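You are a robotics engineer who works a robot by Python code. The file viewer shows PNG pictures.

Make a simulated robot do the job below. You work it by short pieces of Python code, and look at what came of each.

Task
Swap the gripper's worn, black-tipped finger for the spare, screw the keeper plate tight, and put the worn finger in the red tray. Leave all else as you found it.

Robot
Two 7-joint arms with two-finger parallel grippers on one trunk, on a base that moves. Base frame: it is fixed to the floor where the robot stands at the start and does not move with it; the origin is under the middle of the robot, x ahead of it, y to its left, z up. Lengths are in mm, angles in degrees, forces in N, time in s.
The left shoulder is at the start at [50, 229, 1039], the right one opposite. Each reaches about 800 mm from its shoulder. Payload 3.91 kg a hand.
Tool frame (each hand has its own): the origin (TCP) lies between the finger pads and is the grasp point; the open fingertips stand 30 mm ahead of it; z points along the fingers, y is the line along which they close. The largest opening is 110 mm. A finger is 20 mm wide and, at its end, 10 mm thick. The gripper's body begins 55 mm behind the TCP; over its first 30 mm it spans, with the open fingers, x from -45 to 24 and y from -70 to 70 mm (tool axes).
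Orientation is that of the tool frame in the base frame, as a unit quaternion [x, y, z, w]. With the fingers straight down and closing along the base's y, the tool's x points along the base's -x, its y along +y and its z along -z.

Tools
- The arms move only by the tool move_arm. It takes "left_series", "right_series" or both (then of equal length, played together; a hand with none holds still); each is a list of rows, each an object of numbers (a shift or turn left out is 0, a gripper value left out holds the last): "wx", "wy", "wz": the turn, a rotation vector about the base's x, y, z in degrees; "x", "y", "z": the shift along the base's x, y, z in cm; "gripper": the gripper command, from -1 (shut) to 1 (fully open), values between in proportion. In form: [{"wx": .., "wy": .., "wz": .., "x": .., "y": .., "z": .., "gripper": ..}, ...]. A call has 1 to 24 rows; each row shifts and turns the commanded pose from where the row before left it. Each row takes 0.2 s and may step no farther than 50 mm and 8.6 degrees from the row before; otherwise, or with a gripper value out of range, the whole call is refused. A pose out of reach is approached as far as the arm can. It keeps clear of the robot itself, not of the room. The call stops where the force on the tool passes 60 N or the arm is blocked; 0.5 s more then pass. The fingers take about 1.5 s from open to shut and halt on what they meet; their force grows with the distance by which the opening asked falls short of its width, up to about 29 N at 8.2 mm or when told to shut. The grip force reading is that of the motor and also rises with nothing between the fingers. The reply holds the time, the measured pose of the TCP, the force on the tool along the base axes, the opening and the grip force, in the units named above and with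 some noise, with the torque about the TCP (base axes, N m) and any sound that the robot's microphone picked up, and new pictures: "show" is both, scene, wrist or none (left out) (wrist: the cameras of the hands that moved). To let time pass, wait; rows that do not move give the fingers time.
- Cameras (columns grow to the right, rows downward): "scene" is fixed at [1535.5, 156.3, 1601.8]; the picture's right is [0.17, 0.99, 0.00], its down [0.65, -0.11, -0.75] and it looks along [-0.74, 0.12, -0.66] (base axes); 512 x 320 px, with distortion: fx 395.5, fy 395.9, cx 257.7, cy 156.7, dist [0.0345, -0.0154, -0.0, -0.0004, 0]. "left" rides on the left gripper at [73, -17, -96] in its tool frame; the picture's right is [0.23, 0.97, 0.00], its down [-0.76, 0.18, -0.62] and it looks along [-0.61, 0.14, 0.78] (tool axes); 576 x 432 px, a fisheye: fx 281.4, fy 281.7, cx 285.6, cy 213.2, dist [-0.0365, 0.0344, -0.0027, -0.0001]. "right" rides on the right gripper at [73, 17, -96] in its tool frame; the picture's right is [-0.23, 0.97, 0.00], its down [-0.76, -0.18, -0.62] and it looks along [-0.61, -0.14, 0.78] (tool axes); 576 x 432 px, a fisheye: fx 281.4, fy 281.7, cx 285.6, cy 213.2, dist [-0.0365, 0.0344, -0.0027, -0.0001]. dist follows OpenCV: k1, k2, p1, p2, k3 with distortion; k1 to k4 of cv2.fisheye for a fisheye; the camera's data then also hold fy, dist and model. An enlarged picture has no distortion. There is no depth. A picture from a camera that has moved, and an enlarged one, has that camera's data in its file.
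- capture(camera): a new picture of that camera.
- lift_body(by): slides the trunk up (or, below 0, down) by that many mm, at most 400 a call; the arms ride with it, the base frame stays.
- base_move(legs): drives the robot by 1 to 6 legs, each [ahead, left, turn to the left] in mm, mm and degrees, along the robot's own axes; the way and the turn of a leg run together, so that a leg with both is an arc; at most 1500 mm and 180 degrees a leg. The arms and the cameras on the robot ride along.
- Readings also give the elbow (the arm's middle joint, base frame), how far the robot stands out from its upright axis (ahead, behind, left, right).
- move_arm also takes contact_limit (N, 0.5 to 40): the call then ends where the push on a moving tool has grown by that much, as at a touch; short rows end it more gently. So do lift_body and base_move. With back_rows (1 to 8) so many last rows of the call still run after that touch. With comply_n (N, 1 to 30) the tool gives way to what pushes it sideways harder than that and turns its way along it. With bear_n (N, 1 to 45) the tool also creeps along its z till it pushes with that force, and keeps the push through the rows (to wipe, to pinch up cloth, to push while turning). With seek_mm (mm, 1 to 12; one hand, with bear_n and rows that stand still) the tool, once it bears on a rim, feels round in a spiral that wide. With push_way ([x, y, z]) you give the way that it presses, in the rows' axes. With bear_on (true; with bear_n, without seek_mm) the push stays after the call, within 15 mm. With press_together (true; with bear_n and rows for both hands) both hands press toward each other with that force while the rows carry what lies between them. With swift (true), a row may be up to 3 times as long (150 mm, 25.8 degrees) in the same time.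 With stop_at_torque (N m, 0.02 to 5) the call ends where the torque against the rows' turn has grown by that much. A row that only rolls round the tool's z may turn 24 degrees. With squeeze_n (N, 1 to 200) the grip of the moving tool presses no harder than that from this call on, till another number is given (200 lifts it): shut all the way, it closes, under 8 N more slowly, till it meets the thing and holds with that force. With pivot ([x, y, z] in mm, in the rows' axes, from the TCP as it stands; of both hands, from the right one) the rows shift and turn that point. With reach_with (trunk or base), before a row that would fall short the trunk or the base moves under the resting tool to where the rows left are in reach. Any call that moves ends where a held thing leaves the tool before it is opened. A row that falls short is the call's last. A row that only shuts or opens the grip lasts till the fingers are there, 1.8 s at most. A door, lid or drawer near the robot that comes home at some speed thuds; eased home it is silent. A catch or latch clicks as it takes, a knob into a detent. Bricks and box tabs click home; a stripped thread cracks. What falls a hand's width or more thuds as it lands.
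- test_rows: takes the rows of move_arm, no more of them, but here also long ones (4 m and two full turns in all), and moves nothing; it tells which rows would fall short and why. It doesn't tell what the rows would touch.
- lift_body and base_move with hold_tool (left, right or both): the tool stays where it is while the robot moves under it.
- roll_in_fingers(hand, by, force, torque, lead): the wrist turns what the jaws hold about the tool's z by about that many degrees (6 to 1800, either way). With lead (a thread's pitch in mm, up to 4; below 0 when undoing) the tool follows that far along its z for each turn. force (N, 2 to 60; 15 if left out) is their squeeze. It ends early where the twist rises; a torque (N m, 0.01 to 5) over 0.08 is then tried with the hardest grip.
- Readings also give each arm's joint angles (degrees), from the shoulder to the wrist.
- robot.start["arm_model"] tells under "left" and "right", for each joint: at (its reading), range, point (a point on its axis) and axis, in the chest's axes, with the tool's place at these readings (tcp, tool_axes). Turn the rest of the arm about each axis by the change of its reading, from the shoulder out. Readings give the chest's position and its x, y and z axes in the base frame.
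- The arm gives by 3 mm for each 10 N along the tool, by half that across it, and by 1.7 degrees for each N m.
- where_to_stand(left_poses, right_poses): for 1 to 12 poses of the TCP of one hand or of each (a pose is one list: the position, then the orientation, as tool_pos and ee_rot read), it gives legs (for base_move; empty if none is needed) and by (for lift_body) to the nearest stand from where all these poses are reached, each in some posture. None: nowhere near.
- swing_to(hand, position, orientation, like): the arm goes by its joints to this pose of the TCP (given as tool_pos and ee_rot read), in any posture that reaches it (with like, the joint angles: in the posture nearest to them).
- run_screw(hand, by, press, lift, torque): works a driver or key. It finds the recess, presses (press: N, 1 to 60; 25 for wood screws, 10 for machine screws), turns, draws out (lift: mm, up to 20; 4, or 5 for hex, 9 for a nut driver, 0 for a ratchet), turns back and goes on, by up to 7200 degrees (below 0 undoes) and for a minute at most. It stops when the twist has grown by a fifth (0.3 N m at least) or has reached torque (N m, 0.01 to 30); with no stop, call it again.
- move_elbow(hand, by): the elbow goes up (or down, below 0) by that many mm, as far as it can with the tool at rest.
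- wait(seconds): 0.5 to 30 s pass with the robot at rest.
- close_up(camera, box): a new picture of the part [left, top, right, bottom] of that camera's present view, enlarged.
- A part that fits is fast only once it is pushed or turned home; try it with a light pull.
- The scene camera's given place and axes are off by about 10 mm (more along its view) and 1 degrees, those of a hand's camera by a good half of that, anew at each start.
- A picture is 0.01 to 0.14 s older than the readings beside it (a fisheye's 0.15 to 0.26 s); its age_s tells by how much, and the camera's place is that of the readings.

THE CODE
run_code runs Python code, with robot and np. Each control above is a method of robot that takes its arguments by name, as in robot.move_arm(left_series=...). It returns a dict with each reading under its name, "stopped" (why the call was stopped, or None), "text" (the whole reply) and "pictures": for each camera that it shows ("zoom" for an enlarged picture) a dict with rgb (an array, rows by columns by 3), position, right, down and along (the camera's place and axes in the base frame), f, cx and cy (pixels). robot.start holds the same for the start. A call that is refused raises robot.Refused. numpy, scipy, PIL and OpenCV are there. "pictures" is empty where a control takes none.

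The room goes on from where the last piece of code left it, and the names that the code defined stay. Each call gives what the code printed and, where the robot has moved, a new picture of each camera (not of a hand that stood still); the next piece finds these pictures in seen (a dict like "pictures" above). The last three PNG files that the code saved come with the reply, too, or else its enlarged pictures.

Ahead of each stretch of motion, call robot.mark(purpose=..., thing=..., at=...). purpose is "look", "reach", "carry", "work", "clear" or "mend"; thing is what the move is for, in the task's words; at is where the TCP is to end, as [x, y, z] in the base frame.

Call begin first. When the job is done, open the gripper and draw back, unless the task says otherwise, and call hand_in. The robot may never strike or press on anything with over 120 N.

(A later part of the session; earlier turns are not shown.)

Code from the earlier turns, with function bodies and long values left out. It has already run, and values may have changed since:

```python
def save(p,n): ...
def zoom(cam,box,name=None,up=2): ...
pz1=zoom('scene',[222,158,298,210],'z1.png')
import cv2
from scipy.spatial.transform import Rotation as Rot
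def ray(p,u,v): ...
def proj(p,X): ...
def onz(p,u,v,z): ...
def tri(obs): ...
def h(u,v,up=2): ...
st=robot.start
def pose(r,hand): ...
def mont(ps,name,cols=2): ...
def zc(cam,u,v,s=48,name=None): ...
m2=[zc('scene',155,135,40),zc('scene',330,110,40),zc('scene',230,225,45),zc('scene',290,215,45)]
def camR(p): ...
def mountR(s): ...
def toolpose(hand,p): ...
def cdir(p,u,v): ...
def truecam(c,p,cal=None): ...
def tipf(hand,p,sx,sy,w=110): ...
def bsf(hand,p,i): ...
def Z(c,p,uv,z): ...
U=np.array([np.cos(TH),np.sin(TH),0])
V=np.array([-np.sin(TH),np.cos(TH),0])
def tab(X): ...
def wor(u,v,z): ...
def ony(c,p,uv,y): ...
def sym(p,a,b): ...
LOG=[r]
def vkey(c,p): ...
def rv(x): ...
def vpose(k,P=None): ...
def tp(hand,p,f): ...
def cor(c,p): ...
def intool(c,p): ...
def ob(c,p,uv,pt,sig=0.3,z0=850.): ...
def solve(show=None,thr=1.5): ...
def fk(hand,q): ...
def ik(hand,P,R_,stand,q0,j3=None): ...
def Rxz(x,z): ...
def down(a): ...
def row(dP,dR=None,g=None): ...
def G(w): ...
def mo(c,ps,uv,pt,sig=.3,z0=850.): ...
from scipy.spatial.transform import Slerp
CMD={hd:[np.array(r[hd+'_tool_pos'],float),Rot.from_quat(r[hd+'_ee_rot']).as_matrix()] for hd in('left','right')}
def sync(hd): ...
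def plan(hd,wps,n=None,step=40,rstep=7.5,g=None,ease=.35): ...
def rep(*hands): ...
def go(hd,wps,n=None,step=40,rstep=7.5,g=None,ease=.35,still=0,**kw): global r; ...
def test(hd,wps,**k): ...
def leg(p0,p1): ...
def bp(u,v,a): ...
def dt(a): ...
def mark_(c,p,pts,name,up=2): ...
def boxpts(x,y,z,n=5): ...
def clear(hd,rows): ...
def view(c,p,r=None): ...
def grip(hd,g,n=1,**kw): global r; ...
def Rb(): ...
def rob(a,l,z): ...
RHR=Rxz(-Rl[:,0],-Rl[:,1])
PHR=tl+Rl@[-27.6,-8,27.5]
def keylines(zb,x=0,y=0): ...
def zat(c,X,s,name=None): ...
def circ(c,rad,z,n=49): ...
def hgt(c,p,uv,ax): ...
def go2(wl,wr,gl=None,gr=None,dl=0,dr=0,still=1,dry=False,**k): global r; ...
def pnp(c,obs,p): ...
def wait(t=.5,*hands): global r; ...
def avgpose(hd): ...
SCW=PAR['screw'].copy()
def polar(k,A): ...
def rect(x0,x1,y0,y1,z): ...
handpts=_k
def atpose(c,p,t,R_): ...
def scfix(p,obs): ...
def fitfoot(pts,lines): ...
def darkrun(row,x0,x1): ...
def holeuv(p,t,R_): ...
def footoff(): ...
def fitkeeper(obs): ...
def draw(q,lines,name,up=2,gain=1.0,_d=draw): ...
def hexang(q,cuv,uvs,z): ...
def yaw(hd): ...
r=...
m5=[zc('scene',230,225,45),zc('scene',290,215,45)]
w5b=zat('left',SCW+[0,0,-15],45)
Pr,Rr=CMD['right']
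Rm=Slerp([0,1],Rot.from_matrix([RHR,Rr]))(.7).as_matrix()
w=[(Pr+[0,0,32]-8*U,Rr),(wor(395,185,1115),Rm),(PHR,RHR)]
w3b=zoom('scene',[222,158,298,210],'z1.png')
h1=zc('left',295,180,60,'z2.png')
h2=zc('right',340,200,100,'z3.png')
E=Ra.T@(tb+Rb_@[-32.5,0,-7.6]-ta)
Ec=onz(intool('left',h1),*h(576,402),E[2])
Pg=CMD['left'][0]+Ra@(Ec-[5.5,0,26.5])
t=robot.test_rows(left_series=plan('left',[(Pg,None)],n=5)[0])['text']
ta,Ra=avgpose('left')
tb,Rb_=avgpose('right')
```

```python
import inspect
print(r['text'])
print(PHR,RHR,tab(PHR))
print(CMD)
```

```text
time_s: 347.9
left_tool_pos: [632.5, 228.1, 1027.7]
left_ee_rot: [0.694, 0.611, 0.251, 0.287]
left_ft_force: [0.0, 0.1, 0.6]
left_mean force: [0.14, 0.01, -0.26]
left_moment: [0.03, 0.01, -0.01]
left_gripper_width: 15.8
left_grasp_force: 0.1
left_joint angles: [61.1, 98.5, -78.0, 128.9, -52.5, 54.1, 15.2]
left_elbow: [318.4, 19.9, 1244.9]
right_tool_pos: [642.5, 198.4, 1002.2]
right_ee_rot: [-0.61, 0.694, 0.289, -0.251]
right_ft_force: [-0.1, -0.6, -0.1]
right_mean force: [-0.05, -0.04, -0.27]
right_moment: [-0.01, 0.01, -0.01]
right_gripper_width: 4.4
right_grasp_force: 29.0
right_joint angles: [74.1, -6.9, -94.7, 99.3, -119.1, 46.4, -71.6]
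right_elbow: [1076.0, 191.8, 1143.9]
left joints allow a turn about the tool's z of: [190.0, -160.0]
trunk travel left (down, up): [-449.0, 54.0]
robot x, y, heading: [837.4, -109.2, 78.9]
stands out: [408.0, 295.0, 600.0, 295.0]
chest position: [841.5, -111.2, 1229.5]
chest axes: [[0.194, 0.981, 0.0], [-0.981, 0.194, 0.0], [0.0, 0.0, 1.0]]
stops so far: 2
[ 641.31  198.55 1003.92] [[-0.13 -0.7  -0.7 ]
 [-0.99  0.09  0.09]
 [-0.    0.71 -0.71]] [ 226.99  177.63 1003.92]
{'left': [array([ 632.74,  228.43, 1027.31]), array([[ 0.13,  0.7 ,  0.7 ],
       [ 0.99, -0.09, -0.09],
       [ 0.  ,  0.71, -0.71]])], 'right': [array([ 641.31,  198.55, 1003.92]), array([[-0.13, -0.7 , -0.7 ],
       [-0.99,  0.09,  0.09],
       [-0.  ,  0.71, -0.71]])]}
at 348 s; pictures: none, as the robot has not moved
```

```python
robot.mark(purpose='reach',thing='hex key',at=[float(x) for x in CMD['left'][0]])
grip('left',-1,n=3,squeeze_n=200); rep('right')
print(r['text'])
```

```text
left t 349.1 pos [ 632.3  228.2 1027.7] tab [ 223.8  208.4 1027.7] err [-0.44 -0.23  0.39] [-0.3  -0.14  0.17] 
  F [-0.2, -0.4, 0.0] M [-0.04, -0.04, -0.01] w 4.2 28.6 q [61.1, 98.5, -78.1, 128.8, -52.1, 54.0, 14.8] elbow [-124.   63. 1245.]
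  chest [ 365. -164. 1230.] 68.0 stopped: None ['left_mean force: [-0.26, 0.0, 0.23]', 'right_mean force: [0.5, 0.16, 0.16]', "left joints allow a turn about the tool's z of: [190.0, -160.0]", 'stops so far: 2']
right t 349.1 pos [ 642.7  198.3 1002.4] tab [ 228.3  177.1 1002.4] err [ 1.39 -0.25 -1.52] [ 0.1  -0.03  0.02] 
  F [0.2, 0.3, -0.4] M [0.04, 0.02, 0.0] w 4.4 29.3 q [74.1, -6.8, -94.7, 99.4, -119.2, 46.4, -71.5] elbow [ 653.   89. 1144.]
  chest [ 365. -164. 1230.] 68.0 stopped: None ['left_mean force: [-0.26, 0.0, 0.23]', 'right_mean force: [0.5, 0.16, 0.16]', "left joints allow a turn about the tool's z of: [190.0, -160.0]", 'stops so far: 2']
time_s: 349.1
left_tool_pos: [632.3, 228.2, 1027.7]
left_ee_rot: [0.693, 0.611, 0.252, 0.289]
left_ft_force: [-0.2, -0.4, 0.0]
left_mean force: [-0.26, 0.0, 0.23]
left_moment: [-0.04, -0.04, -0.01]
left_gripper_width: 4.2
left_grasp_force: 28.6
left_joint angles: [61.1, 98.5, -78.1, 128.8, -52.1, 54.0, 14.8]
left_elbow: [318.4, 19.9, 1244.9]
right_tool_pos: [642.7, 198.3, 1002.4]
right_ee_rot: [-0.61, 0.694, 0.289, -0.252]
right_ft_force: [0.2, 0.3, -0.4]
right_mean force: [0.5, 0.16, 0.16]
right_moment: [0.04, 0.02, 0.0]
right_gripper_width: 4.4
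right_grasp_force: 29.3
right_joint angles: [74.1, -6.8, -94.7, 99.4, -119.2, 46.4, -71.5]
right_elbow: [1076.0, 191.8, 1143.9]
left joints allow a turn about the tool's z of: [190.0, -160.0]
trunk travel left (down, up): [-449.0, 54.0]
robot x, y, heading: [837.4, -109.2, 78.9]
stands out: [408.0, 295.0, 600.0, 295.0]
chest position: [841.5, -111.3, 1229.5]
chest axes: [[0.194, 0.981, 0.0], [-0.981, 0.194, 0.0], [0.0, 0.0, 1.0]]
stops so far: 2
at 349 s; pictures: scene, left
```

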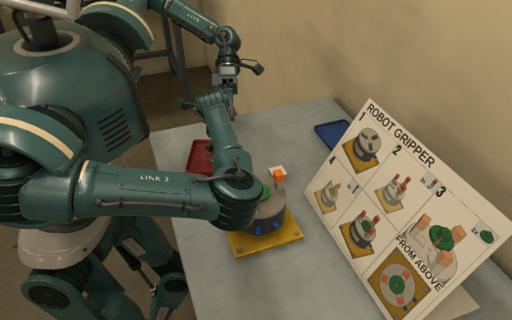

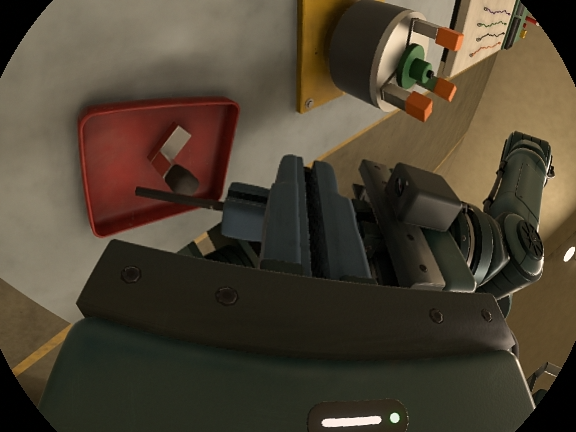

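```python
zc('left',255,200,90,'a.png'); zc('right',300,190,90,'b.png')
Pr=CMD['right'][0]
w=[(Pr-130*RHR[:,2],None)]
print(tab(w[0][0]), RHR[:,2]@U,RHR[:,2]@V)
print(tab(rob(330,-120,1200)))
for tgt in [rob(330,-120,1200),rob(300,-60,1200),rob(300,0,1180)]:
    test('right',w+[(tgt,None)])
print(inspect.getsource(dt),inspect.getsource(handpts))
```

```text
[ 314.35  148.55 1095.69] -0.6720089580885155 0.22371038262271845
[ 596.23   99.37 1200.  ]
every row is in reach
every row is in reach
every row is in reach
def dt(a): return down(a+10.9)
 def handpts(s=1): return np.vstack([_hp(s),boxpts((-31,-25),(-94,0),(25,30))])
at 349 s; pictures: scene, a.png, b.png
```

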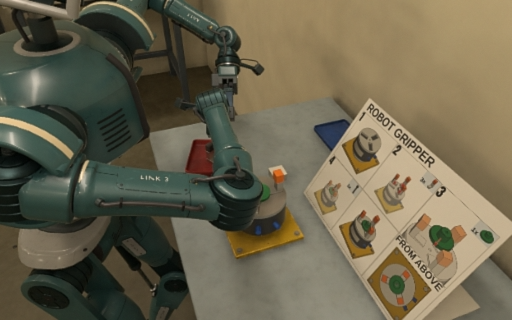

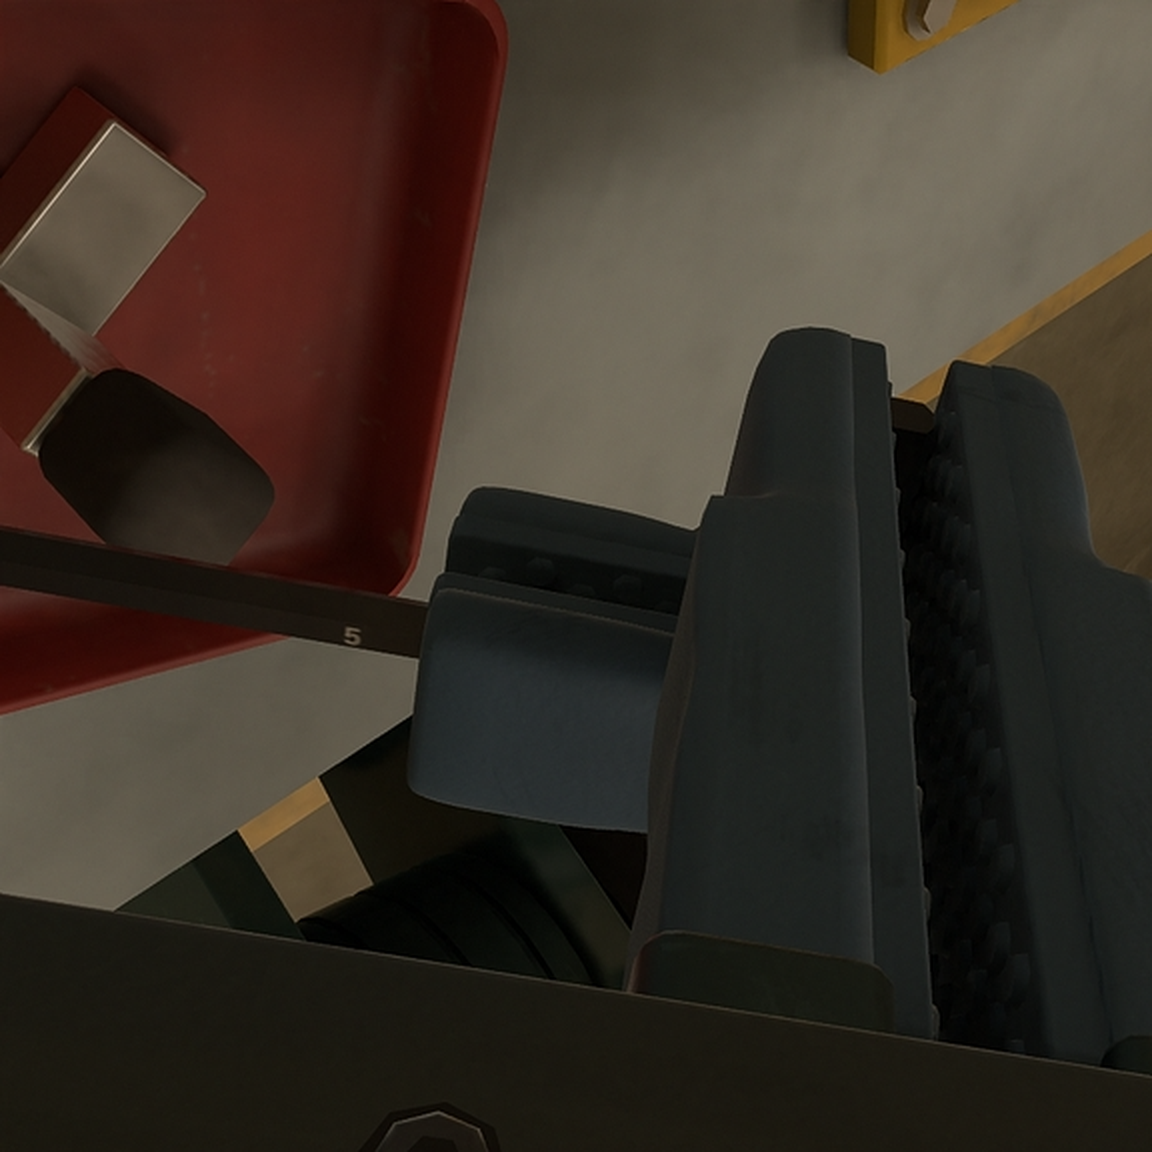

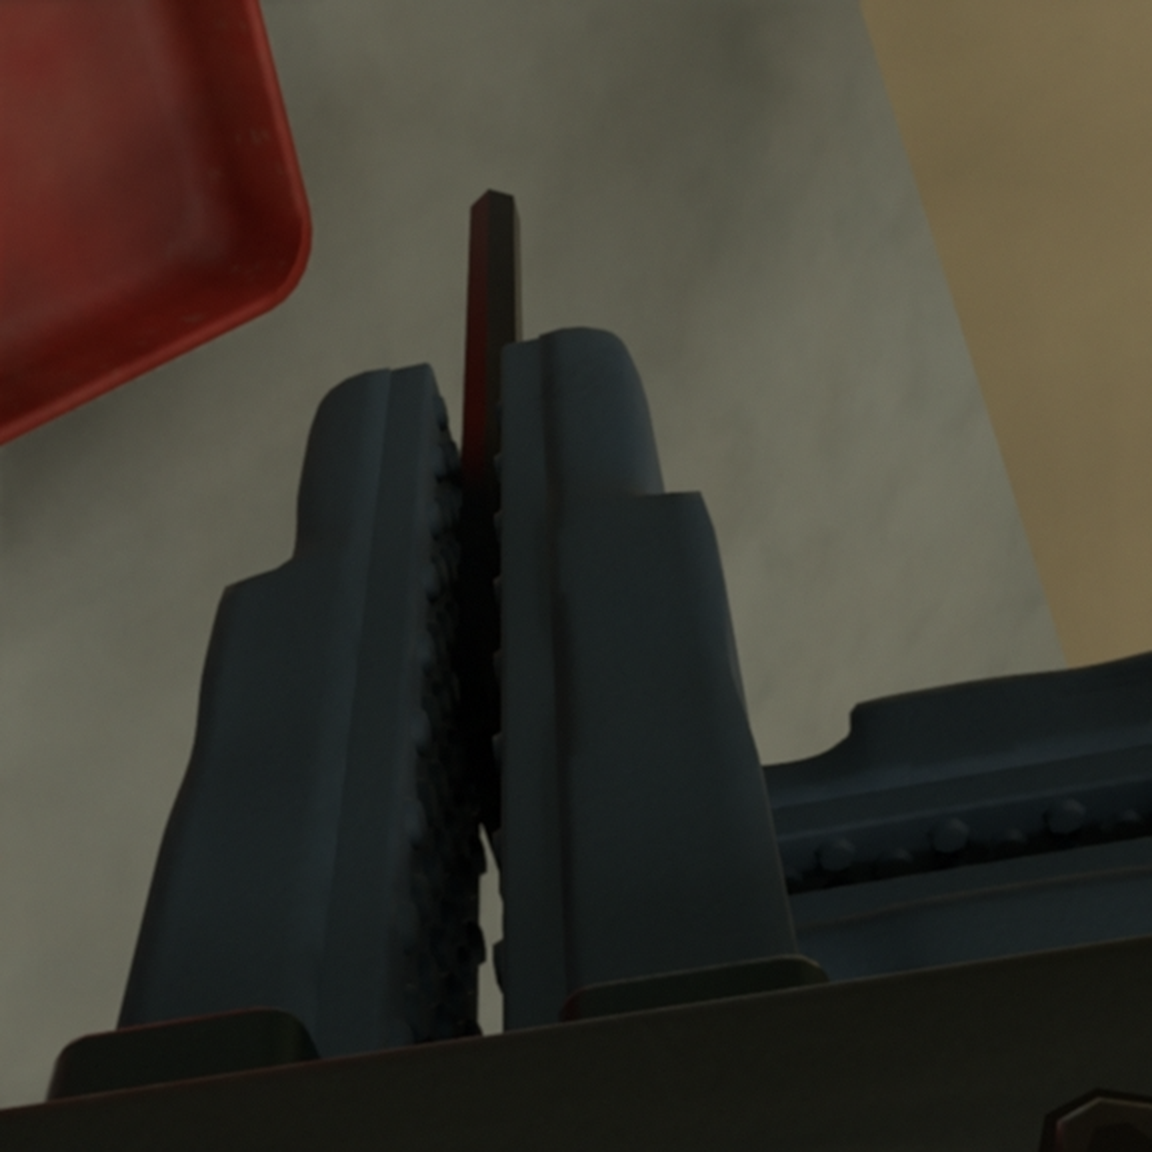

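```python
PRrest=rob(310,-80,1190)
robot.mark(purpose='clear',thing='hex key',at=[float(x) for x in PRrest])
grip('right',G(18))
Pr=CMD['right'][0]
go('right',[(Pr-60*RHR[:,2],None),(Pr-130*RHR[:,2],None),(PRrest,None)],still=2)
rep('left')
zc('left',235,190,105,'a.png')
zoom('scene',[222,158,298,210],'b.png')
print(r['text'])
```

```text
right t 349.7 pos [ 642.7  198.3 1002.4] tab [ 228.3  177.1 1002.4] err [ 1.39 -0.25 -1.52] [ 0.1  -0.03  0.02] 
  F [-1.4, 0.3, 0.9] M [0.01, 0.05, -0.01] w 18.4 0.0 q [74.1, -6.8, -94.7, 99.4, -119.2, 46.4, -71.5] elbow [ 653.   89. 1144.]
  chest [ 365. -164. 1230.] 68.0 stopped: None ['left_mean force: [-0.11, -0.04, -0.02]', 'right_mean force: [0.14, -0.15, 0.3]', "right joints allow a turn about the tool's z of: [180.0, -180.0]", 'stops so far: 2']
right t 353.0 pos [ 976.5  180.9 1190.1] tab [ 552.8   96.9 1190.1] err [0.91 1.3  0.1 ] [ 0.1  -0.03  0.02] 
  F [0.1, -0.2, -0.5] M [-0.02, -0.02, -0.01] w 18.4 0.0 q [84.0, 57.1, -61.3, 131.4, -62.9, 66.6, -108.4] elbow [ 894. -132. 1218.]
  chest [ 363. -165. 1228.] 68.0 stopped: None ['left_mean force: [0.6, -0.39, 0.21]', 'right_mean force: [0.39, -0.66, 0.36]', "right joints allow a turn about the tool's z of: [330.0, -70.0]", 'stops so far: 2']
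left t 353.0 pos [ 632.3  228.3 1027.8] tab [ 223.8  208.5 1027.8] err [-0.44 -0.13  0.49] [-0.15 -0.15  0.23] 
  F [0.1, -0.3, -0.8] M [0.01, 0.01, -0.01] w 4.2 28.6 q [61.1, 98.5, -78.1, 128.8, -52.1, 54.1, 14.9] elbow [-126.   63. 1246.]
  chest [ 363. -165. 1228.] 68.0 stopped: None ['left_mean force: [0.6, -0.39, 0.21]', 'right_mean force: [0.39, -0.66, 0.36]', "right joints allow a turn about the tool's z of: [330.0, -70.0]", 'stops so far: 2']
time_s: 353.0
left_tool_pos: [632.3, 228.3, 1027.8]
left_ee_rot: [0.693, 0.611, 0.253, 0.288]
left_ft_force: [0.1, -0.3, -0.8]
left_mean force: [0.6, -0.39, 0.21]
left_moment: [0.01, 0.01, -0.01]
left_gripper_width: 4.2
left_grasp_force: 28.6
left_joint angles: [61.1, 98.5, -78.1, 128.8, -52.1, 54.1, 14.9]
left_elbow: [316.5, 19.5, 1246.3]
right_tool_pos: [976.5, 180.9, 1190.1]
right_ee_rot: [-0.61, 0.694, 0.289, -0.252]
right_ft_force: [0.1, -0.2, -0.5]
right_mean force: [0.39, -0.66, 0.36]
right_moment: [-0.02, -0.02, -0.01]
right_gripper_width: 18.4
right_grasp_force: 0.0
right_joint angles: [84.0, 57.1, -61.3, 131.4, -62.9, 66.6, -108.4]
right_elbow: [1354.7, 20.9, 1218.0]
right joints allow a turn about the tool's z of: [330.0, -70.0]
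trunk travel left (down, up): [-449.0, 54.0]
robot x, y, heading: [837.4, -109.2, 78.9]
stands out: [388.0, 295.0, 600.0, 546.0]
chest position: [839.4, -111.8, 1228.0]
chest axes: [[0.194, 0.981, -0.0001], [-0.981, 0.194, -0.0002], [-0.0001, 0.0001, 1.0]]
stops so far: 2
at 353 s; pictures: scene, right, a.png, b.png
```

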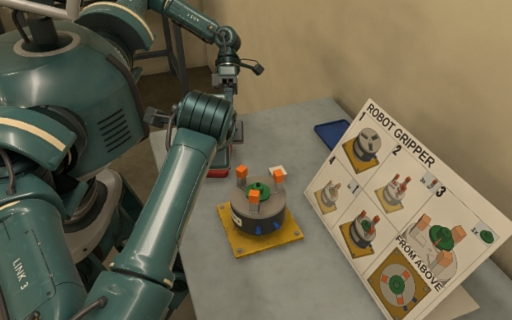

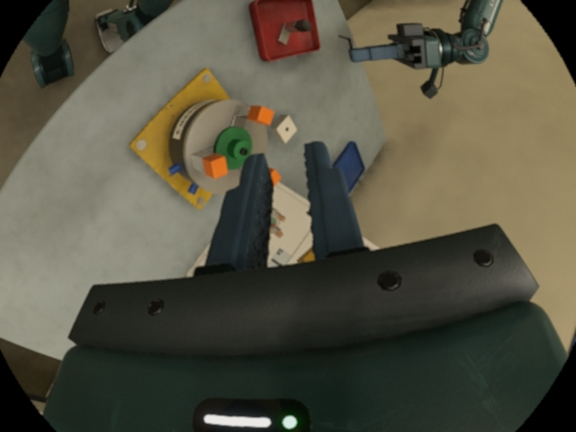

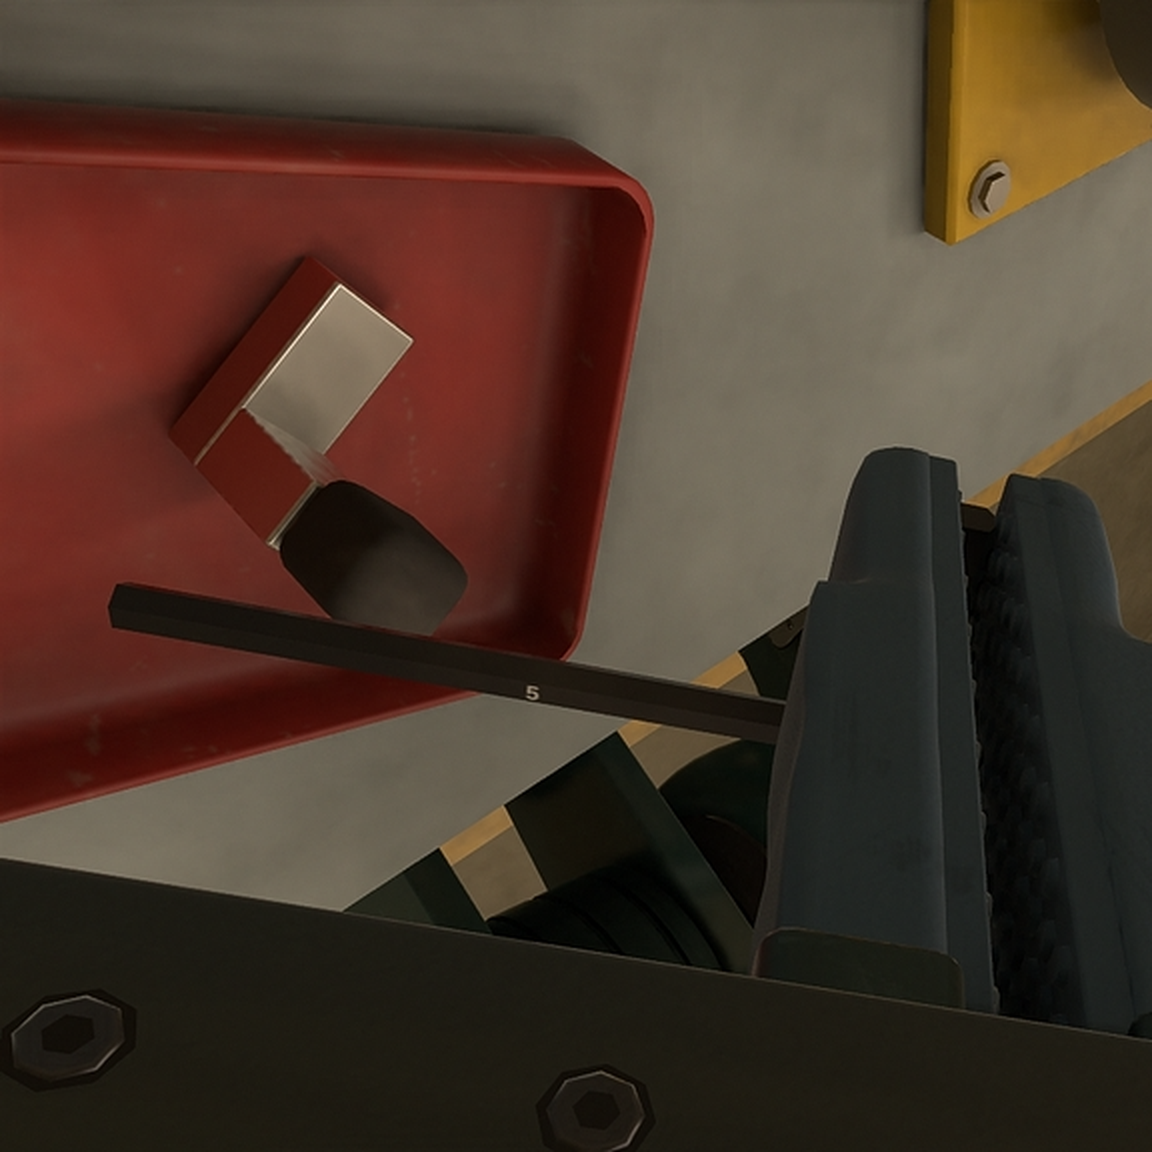

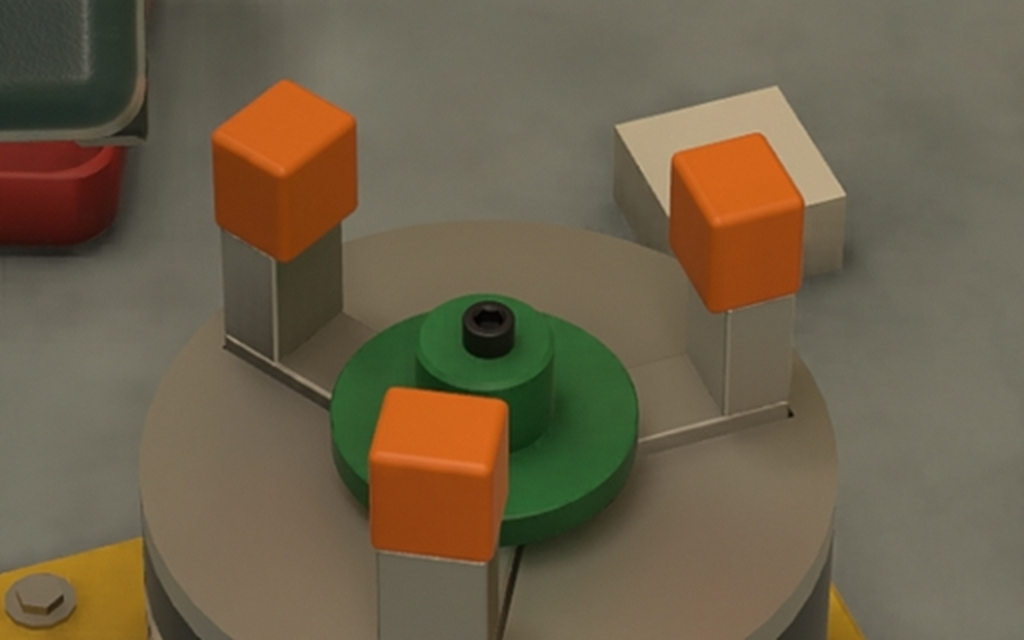

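```python
pn=zoom('scene',[222,158,298,210],'b.png')
from PIL import Image
A_=pz1['rgb'];B_=pn['rgb']
Image.fromarray(np.hstack([A_[240:560,310:670],B_[240:560,310:670]])).resize((1440,640)).save('a.png')
zc('right',232,150,55,'b.png')
# history of base moves
last=None
for i,x in enumerate(LOG):
    b=x['robot x, y, heading']
    if last is None or np.abs(np.array(b)-last).max()>2:
        print(i,x['time_s'],tab(np.r_[b[:2],0]).round(0),round(b[2]-10.9,1),x['stopped'],x['stands out'],tab(x['left_tool_pos']).round(0),tab(x['right_tool_pos']).round(0),x['chest position'][2])
    last=np.array(b)
for i in range(0,13):
    x=LOG[i];print(i,x['time_s'],tab(x['left_tool_pos']).round(0),x['left_joint angles'],tab(x['left_elbow']).round(0),tab(x['chest position']).round(0),x['stopped'])
print(tab(np.r_[st['robot x, y, heading'][:2],0]) if 'robot x, y, heading' in st else None)
```

```text
0 2.9 [-440.  105.    0.] -11.1 None [525.0, 295.0, 398.0, 343.0] [  51.  132. 1305.] [ -96.   26. 1304.] 1228.4
1 8.9 [-280.   89.    0.] 5.3 stopped in leg 1: the robot was blocked (the scanner: something stands in the base's way); the commanded pose is now the measured one [524.0, 295.0, 398.0, 343.0] [ 186.  250. 1305.] [  74.  108. 1304.] 1229.1
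3 20.8 [-283.  195.    0.] -56.1 None [404.0, 295.0, 628.0, 343.0] [ 302.  367. 1060.] [ -94. -105. 1303.] 1228.5
10 42.3 [ 360. -203.    0.] 71.7 None [450.0, 295.0, 599.0, 343.0] [ 223.  208. 1029.] [ 480.  127. 1303.] 1227.3
44 206.7 [ 361. -162.    0.] 68.0 stopped in leg 1: the robot was blocked (the scanner: something stands in the base's way); the commanded pose is now the measured one [666.0, 295.0, 500.0, 573.0] [202. 523. 972.] [750.  68. 990.] 1223.4
0 2.9 [  51.  132. 1305.] [123.2, 23.6, -92.2, 73.0, -63.3, 109.0, -126.6] [ -86.  377. 1391.] [-440.  104. 1228.] None
1 8.9 [ 186.  250. 1305.] [123.2, 23.6, -92.1, 72.9, -63.3, 109.0, -126.6] [ -16.  446. 1388.] [-278.   87. 1229.] stopped in leg 1: the robot was blocked (the scanner: something stands in the base's way); the commanded pose is now the measured one
2 11.7 [ 299.  376. 1059.] [100.6, 28.3, -107.6, 58.6, -75.5, 84.5, -112.3] [  17.  475. 1276.] [-278.   87. 1229.] None
3 20.8 [ 302.  367. 1060.] [117.8, 124.5, -97.8, 111.5, -99.3, 109.5, -93.8] [  79.  544. 1156.] [-280.  193. 1228.] None
4 24.3 [432. 584. 910.] [131.4, 109.2, -130.9, 34.1, -96.0, 79.0, -103.8] [ 152.  494. 1163.] [-280.  194. 1228.] None
5 25.5 [434. 588. 884.] [148.7, 109.1, -142.3, 24.5, -101.1, 77.4, -106.6] [ 165.  471. 1142.] [-280.  194. 1228.] None
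6 27.8 [433. 586. 880.] [152.9, 110.5, -138.1, 24.2, -109.3, 78.8, -107.0] [ 165.  469. 1135.] [-280.  194. 1227.] stopped in row 9 (left hand): the force on the tool changed by as much as was asked; the commanded pose now lies on the row's line, as far along as the tool got
7 28.4 [433. 586. 880.] [152.9, 110.5, -138.1, 24.3, -109.3, 78.8, -107.0] [ 166.  470. 1136.] [-280.  194. 1227.] None
8 29.7 [432. 584. 910.] [139.0, 111.9, -126.1, 34.9, -108.0, 82.8, -103.4] [ 146.  492. 1147.] [-280.  194. 1227.] None
9 34.8 [ 130.   49. 1030.] [100.4, 85.6, -113.4, 118.1, -51.5, 58.6, 15.7] [ 218.  418. 1226.] [-280.  194. 1227.] None
10 42.3 [ 223.  208. 1029.] [100.4, 85.7, -113.4, 118.2, -51.5, 58.7, 15.7] [-121.   49. 1226.] [ 360. -204. 1227.] None
11 45.1 [ 223.  208. 1029.] [100.4, 85.7, -113.4, 118.2, -51.5, 58.7, 15.7] [-121.   49. 1226.] [ 360. -204. 1227.] None
12 47.0 [ 223.  208. 1029.] [100.4, 85.7, -113.4, 118.2, -51.5, 58.7, 15.7] [-121.   49. 1226.] [ 360. -204. 1227.] None
[-440.1   105.42    0.  ]
at 353 s; pictures: a.png, b.png
```

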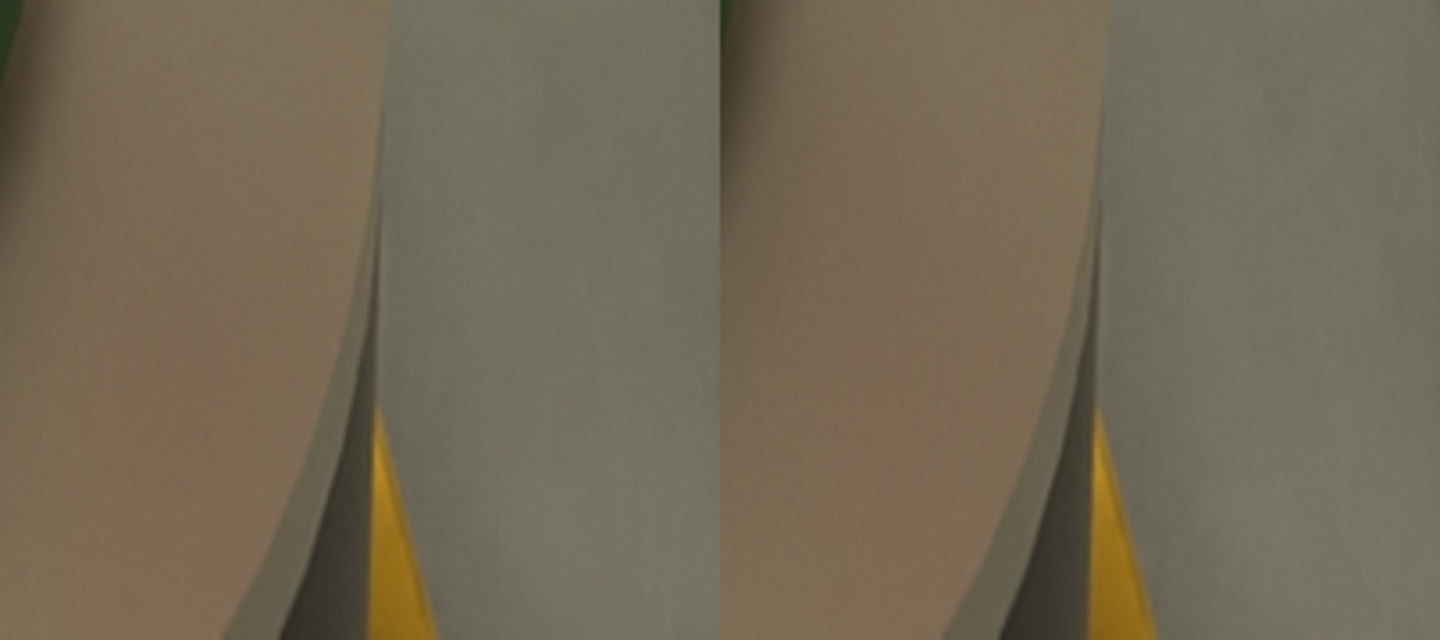

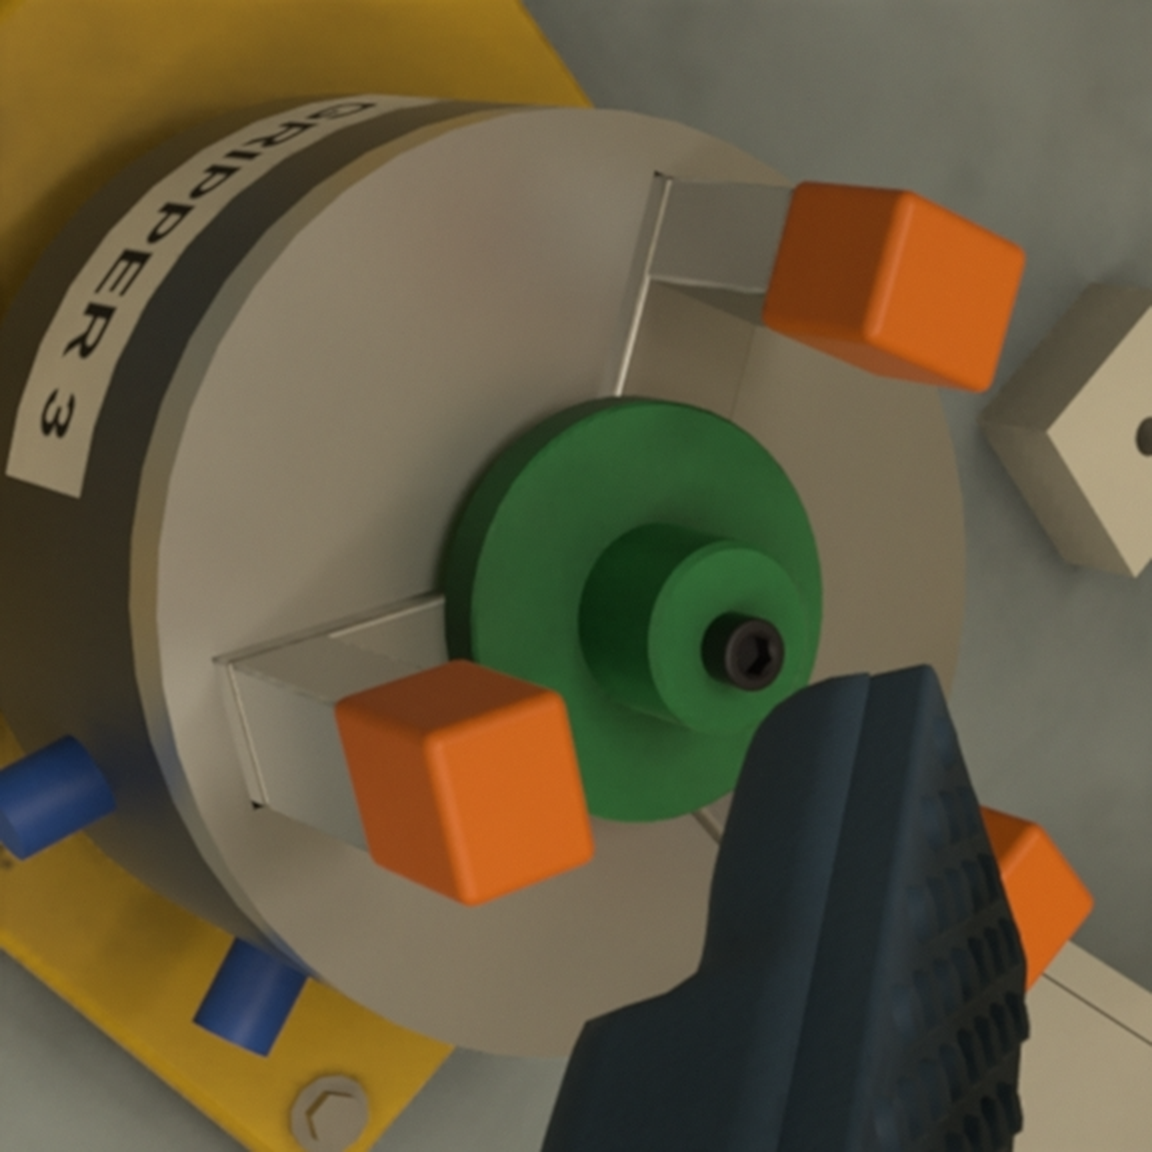

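```python
Image.fromarray(np.hstack([A_[120:280,155:335],B_[120:280,155:335]])).resize((1440,640),Image.BICUBIC).save('a.png')
p0=list(r['robot x, y, heading'])
def simwalk(ps,pts):
    out=[]
    for a,b in zip(ps[:-1],ps[1:]):
        l=leg(a,b);P=np.array(a[:2],float);hd=a[2]
        N=200
        for i in range(N):
            P=P+rv([0,0,hd+l[2]/N/2])[:2,:2]@np.array(l[:2])/N;hd+=l[2]/N
            if i%25==24:
                c=tab(np.r_[P,0]);print(c[:2].round(0),round(hd-10.9),'leg d',round(np.hypot(c[0]-41,c[1]-58)),*[tab(np.r_[P,0]+rv([0,0,hd])@q).round(0) for q in pts])
        print(np.round(l,1))
rel=lambda X: Rb().T@(np.array(X)-np.r_[p0[:2],0])
pts=[rel(r[k]) for k in ['left_tool_pos','left_elbow','right_tool_pos','right_elbow']]
print(pts)
print('earlier');simwalk([bp(-283,195,-56.1),bp(-230,-205,5),bp(350,-230,70)],pts[:2])
print('back');simwalk([p0,bp(-230,-205,5),bp(-284,195,-55)],pts)
```

```text
[array([ 291.7 ,  266.24, 1027.8 ]), array([  26.01,  535.93, 1246.3 ]), array([ 311.45,  -80.65, 1190.1 ]), array([ 227.26, -482.58, 1218.  ])]
earlier
[-300.  145.] -48 leg d 352 [  92.  103. 1028.] [ 118.  481. 1246.]
[-311.   93.] -41 leg d 354 [  84.  104. 1028.] [  59.  482. 1246.]
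[-315.   41.] -33 leg d 356 [  75.  104. 1028.] [   1.  475. 1246.]
[-311.  -12.] -26 leg d 359 [  67.  102. 1028.] [ -57.  460. 1246.]
[-301.  -64.] -18 leg d 363 [  59.  100. 1028.] [-111.  438. 1246.]
[-283. -114.] -10 leg d 367 [  51.   96. 1028.] [-162.  409. 1246.]
[-260. -161.] -3 leg d 372 [  44.   91. 1028.] [-209.  373. 1246.]
[-230. -205.] 5 leg d 378 [  37.   86. 1028.] [-251.  331. 1246.]
[ 231.1 -354.6   61.1]
[-164. -244.] 13 leg d 365 [  59.   81. 1028.] [-261.  284. 1246.]
[ -94. -274.] 21 leg d 358 [  82.   80. 1028.] [-264.  235. 1246.]
[ -20. -293.] 29 leg d 357 [ 104.   82. 1028.] [-260.  186. 1246.]
[  56. -302.] 38 leg d 360 [ 126.   87. 1028.] [-249.  139. 1246.]
[ 133. -300.] 46 leg d 370 [ 147.   95. 1028.] [-232.   93. 1246.]
[ 208. -287.] 54 leg d 383 [ 166.  106. 1028.] [-209.   51. 1246.]
[ 281. -264.] 62 leg d 401 [ 184.  119. 1028.] [-179.   12. 1246.]
[ 350. -230.] 70 leg d 422 [ 200.  135. 1028.] [-145.  -22. 1246.]
[ 469.7 -393.7   65. ]
back
[ 295. -203.] 60 leg d 364 [ 210.  183. 1028.] [-157.   87. 1246.] [ 520.   27. 1190.] [ 827. -246. 1218.]
[ 224. -234.] 52 leg d 345 [ 192.  159. 1028.] [-184.  114. 1246.] [ 478.  -37. 1190.] [ 745. -350. 1218.]
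[ 149. -256.] 44 leg d 332 [ 171.  139. 1028.] [-207.  146. 1246.] [ 428.  -96. 1190.] [ 649. -442. 1218.]
[  72. -267.] 37 leg d 326 [ 148.  121. 1028.] [-226.  180. 1246.] [ 370. -146. 1190.] [ 542. -519. 1218.]
[  -6. -267.] 29 leg d 328 [ 122.  106. 1028.] [-240.  216. 1246.] [ 306. -189. 1190.] [ 425. -582. 1218.]
[ -83. -257.] 21 leg d 338 [  95.   96. 1028.] [-249.  254. 1246.] [ 236. -222. 1190.] [ 300. -627. 1218.]
[-158. -236.] 13 leg d 355 [  67.   89. 1028.] [-253.  292. 1246.] [ 163. -245. 1190.] [ 171. -656. 1218.]
[-230. -205.] 5 leg d 378 [  37.   86. 1028.] [-251.  331. 1246.] [  87. -258. 1190.] [  38. -666. 1218.]
[-527.3  333.4  -63. ]
[-259. -161.] -3 leg d 372 [  44.   92. 1028.] [-210.  373. 1246.] [  48. -255. 1190.] [ -53. -653. 1218.]
[-283. -114.] -10 leg d 367 [  51.   98. 1028.] [-164.  409. 1246.] [  10. -247. 1190.] [-143. -629. 1218.]
[-300.  -64.] -18 leg d 362 [  58.  102. 1028.] [-114.  439. 1246.] [ -27. -235. 1190.] [-228. -593. 1218.]
[-311.  -12.] -25 leg d 359 [  66.  106. 1028.] [ -61.  462. 1246.] [ -62. -217. 1190.] [-309. -546. 1218.]
[-314.   40.] -33 leg d 356 [  75.  108. 1028.] [  -4.  478. 1246.] [ -95. -195. 1190.] [-382. -489. 1218.]
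[-311.   93.] -40 leg d 354 [  84.  110. 1028.] [  53.  487. 1246.] [-124. -169. 1190.] [-447. -423. 1218.]
[-301.  145.] -48 leg d 353 [  93.  110. 1028.] [ 112.  488. 1246.] [-150. -139. 1190.] [-503. -349. 1218.]
[-284.  195.] -55 leg d 353 [ 101.  109. 1028.] [ 170.  481. 1246.] [-171. -106. 1190.] [-549. -268. 1218.]
[-228.3  355.7  -60. ]
at 353 s; pictures: a.png
```

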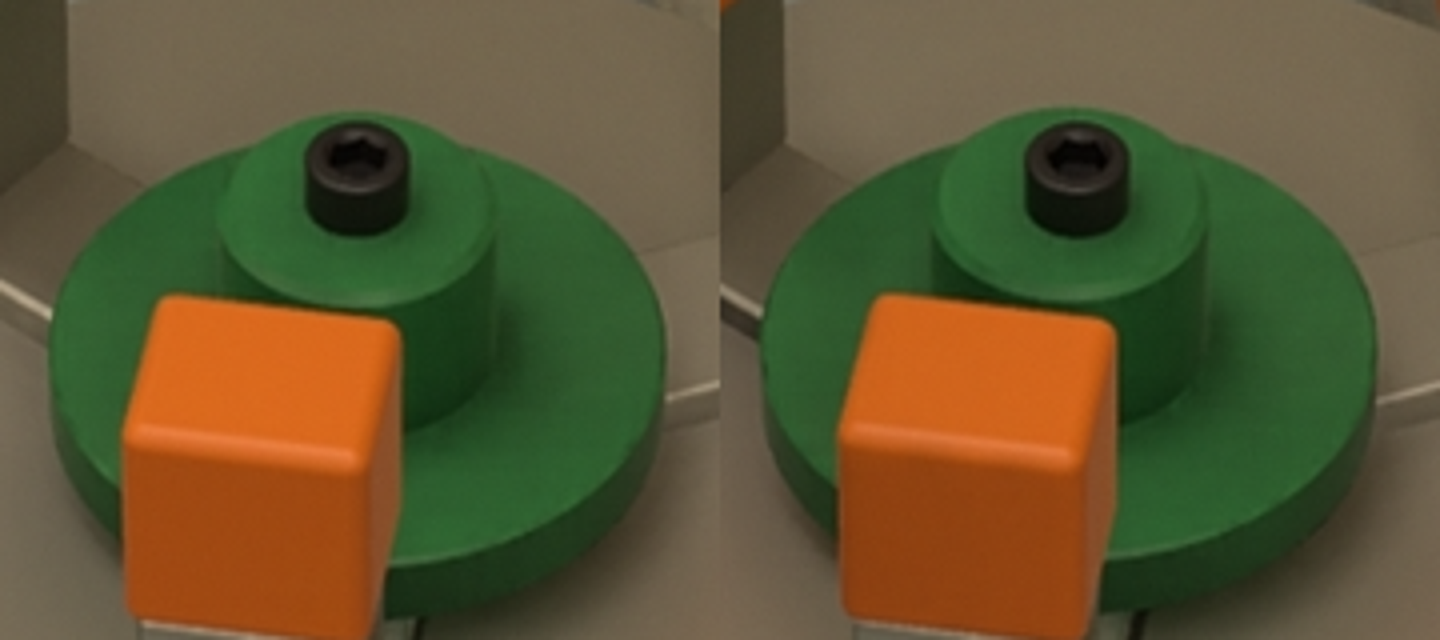

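```python
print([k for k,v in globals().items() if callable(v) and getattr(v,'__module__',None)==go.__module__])
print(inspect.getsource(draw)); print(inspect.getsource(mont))
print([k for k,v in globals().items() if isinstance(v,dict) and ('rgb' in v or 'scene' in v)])
sp=robot.start['pictures']
im=np.zeros((432+320,1152,3),np.uint8);im[:432,:576]=sp['left']['rgb'];im[:432,576:]=sp['right']['rgb'];im[432:,:512]=sp['scene']['rgb'];im[432:,576:576+512]=robot.capture(camera='scene')['pictures']['scene']['rgb']
Image.fromarray(im).save('a.png')
```

```text
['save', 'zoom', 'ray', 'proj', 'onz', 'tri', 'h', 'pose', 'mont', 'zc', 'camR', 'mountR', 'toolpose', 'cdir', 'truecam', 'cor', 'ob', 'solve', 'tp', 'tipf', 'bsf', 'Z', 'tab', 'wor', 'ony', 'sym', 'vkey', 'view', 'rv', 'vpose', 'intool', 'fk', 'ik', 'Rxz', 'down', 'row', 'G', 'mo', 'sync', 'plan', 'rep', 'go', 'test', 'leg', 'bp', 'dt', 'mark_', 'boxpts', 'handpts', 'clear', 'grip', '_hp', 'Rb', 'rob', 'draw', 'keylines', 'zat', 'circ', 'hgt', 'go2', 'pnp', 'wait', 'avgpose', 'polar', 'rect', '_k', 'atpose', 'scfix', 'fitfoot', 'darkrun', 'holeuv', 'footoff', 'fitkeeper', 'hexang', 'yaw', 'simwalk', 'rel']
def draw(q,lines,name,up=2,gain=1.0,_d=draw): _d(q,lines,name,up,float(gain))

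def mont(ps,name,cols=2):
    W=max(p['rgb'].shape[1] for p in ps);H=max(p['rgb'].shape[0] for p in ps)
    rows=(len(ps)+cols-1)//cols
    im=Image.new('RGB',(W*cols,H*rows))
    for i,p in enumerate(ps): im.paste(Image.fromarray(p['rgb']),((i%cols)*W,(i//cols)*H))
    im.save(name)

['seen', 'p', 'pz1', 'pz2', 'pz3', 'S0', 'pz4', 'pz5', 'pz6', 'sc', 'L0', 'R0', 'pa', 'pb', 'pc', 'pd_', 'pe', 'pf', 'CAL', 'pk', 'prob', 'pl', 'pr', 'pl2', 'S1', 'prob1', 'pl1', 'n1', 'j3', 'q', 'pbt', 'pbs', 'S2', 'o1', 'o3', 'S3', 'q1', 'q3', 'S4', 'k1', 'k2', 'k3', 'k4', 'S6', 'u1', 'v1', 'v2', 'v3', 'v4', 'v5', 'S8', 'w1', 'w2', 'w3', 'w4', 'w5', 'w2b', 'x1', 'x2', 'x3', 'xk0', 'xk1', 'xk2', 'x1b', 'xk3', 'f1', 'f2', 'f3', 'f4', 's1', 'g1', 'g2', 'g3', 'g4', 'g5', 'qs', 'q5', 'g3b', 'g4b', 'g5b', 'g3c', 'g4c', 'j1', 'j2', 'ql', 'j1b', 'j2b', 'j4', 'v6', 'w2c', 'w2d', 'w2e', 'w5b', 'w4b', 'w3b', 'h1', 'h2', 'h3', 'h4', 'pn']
at 353 s; pictures: a.png
```

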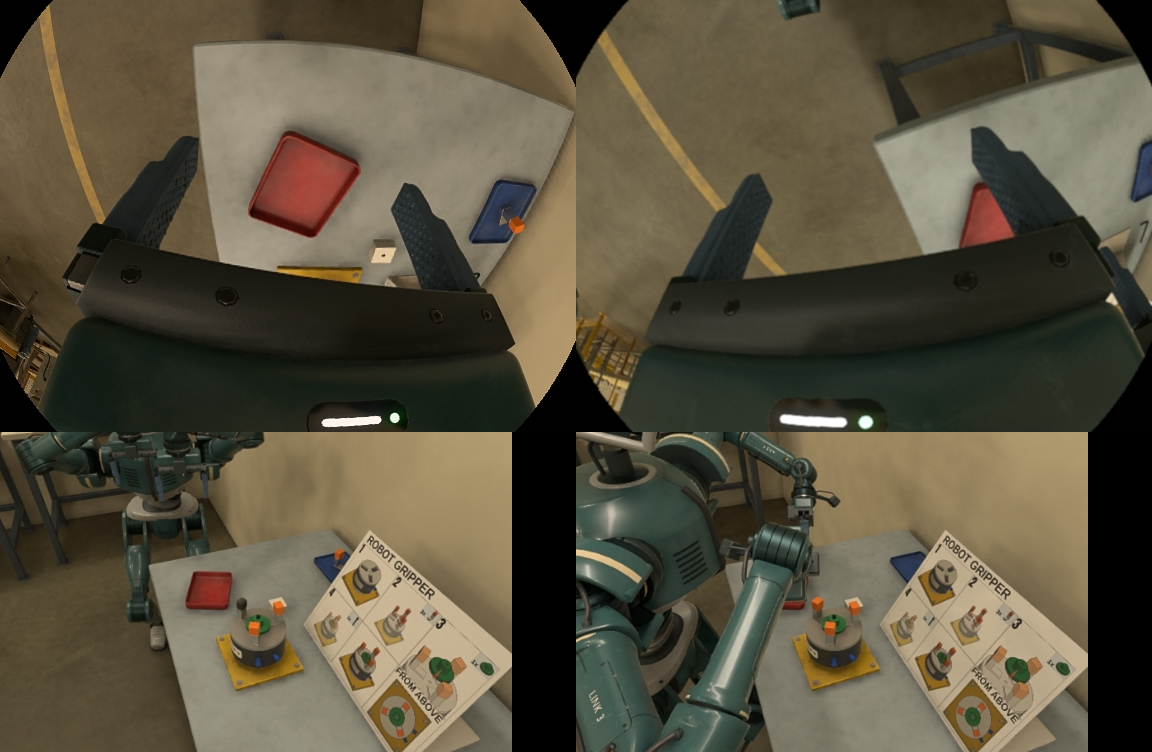

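```python
for uv in [(24,146),(14,105),(62,92),(60,125)]: print(uv,tab(onz(sp['scene'],uv,0)).round(0))
import cv2
tr=[(827,-246),(745,-350),(649,-442),(542,-519),(425,-582),(300,-627),(171,-656),(38,-666),(-143,-629),(-309,-546),(-447,-423),(-549,-268)]
ims=[]
for c in ['left','right','scene']:
    I=sp[c]['rgb'].copy()
    for u,v in tr:
        k=1+80/np.hypot(u-40,v-60)
        q_=proj(sp[c],wor(40+(u-40)*k,60+(v-60)*k,0))
        cv2.circle(I,(int(q_[0]),int(q_[1])),3,(0,255,0),-1)
    ims.append({'rgb':I})
mont(ims,'a.png')
```

```text
Traceback (most recent call last):
  File "code93", line 1, in <module>
    for uv in [(24,146),(14,105),(62,92),(60,125)]: print(uv,tab(onz(sp['scene'],uv,0)).round(0))
                                                                 ~~~^^^^^^^^^^^^^^^^^^
TypeError: onz() missing 1 required positional argument: 'z'
at 353 s; pictures: none, as the robot has not moved
```

```python
for uv in [(24,146),(14,105),(62,92),(60,125)]: print(uv,tab(onz(sp['scene'],*uv,0)).round(0))
import cv2
tr=[(827,-246),(745,-350),(649,-442),(542,-519),(425,-582),(300,-627),(171,-656),(38,-666),(-143,-629),(-309,-546),(-447,-423),(-549,-268)]
ims=[]
for c in ['left','right','scene']:
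    I_=sp[c]['rgb'].copy()
    for u_,v_ in tr:
        k_=1+80/np.hypot(u_-40,v_-60)
        q_=np.ravel(proj(sp[c],wor(40+(u_-40)*k_,60+(v_-60)*k_,0)))
        cv2.circle(I_,(int(q_[0]),int(q_[1])),3,(0,255,0),-1)
    ims.append({'rgb':I_})
mont(ims,'a.png')
```

```text
(24, 146) [-1237.  -734.     0.]
(14, 105) [-1764.  -829.     0.]
(62, 92) [-1834.  -511.     0.]
(60, 125) [-1397.  -525.     0.]
at 353 s; pictures: a.png
```

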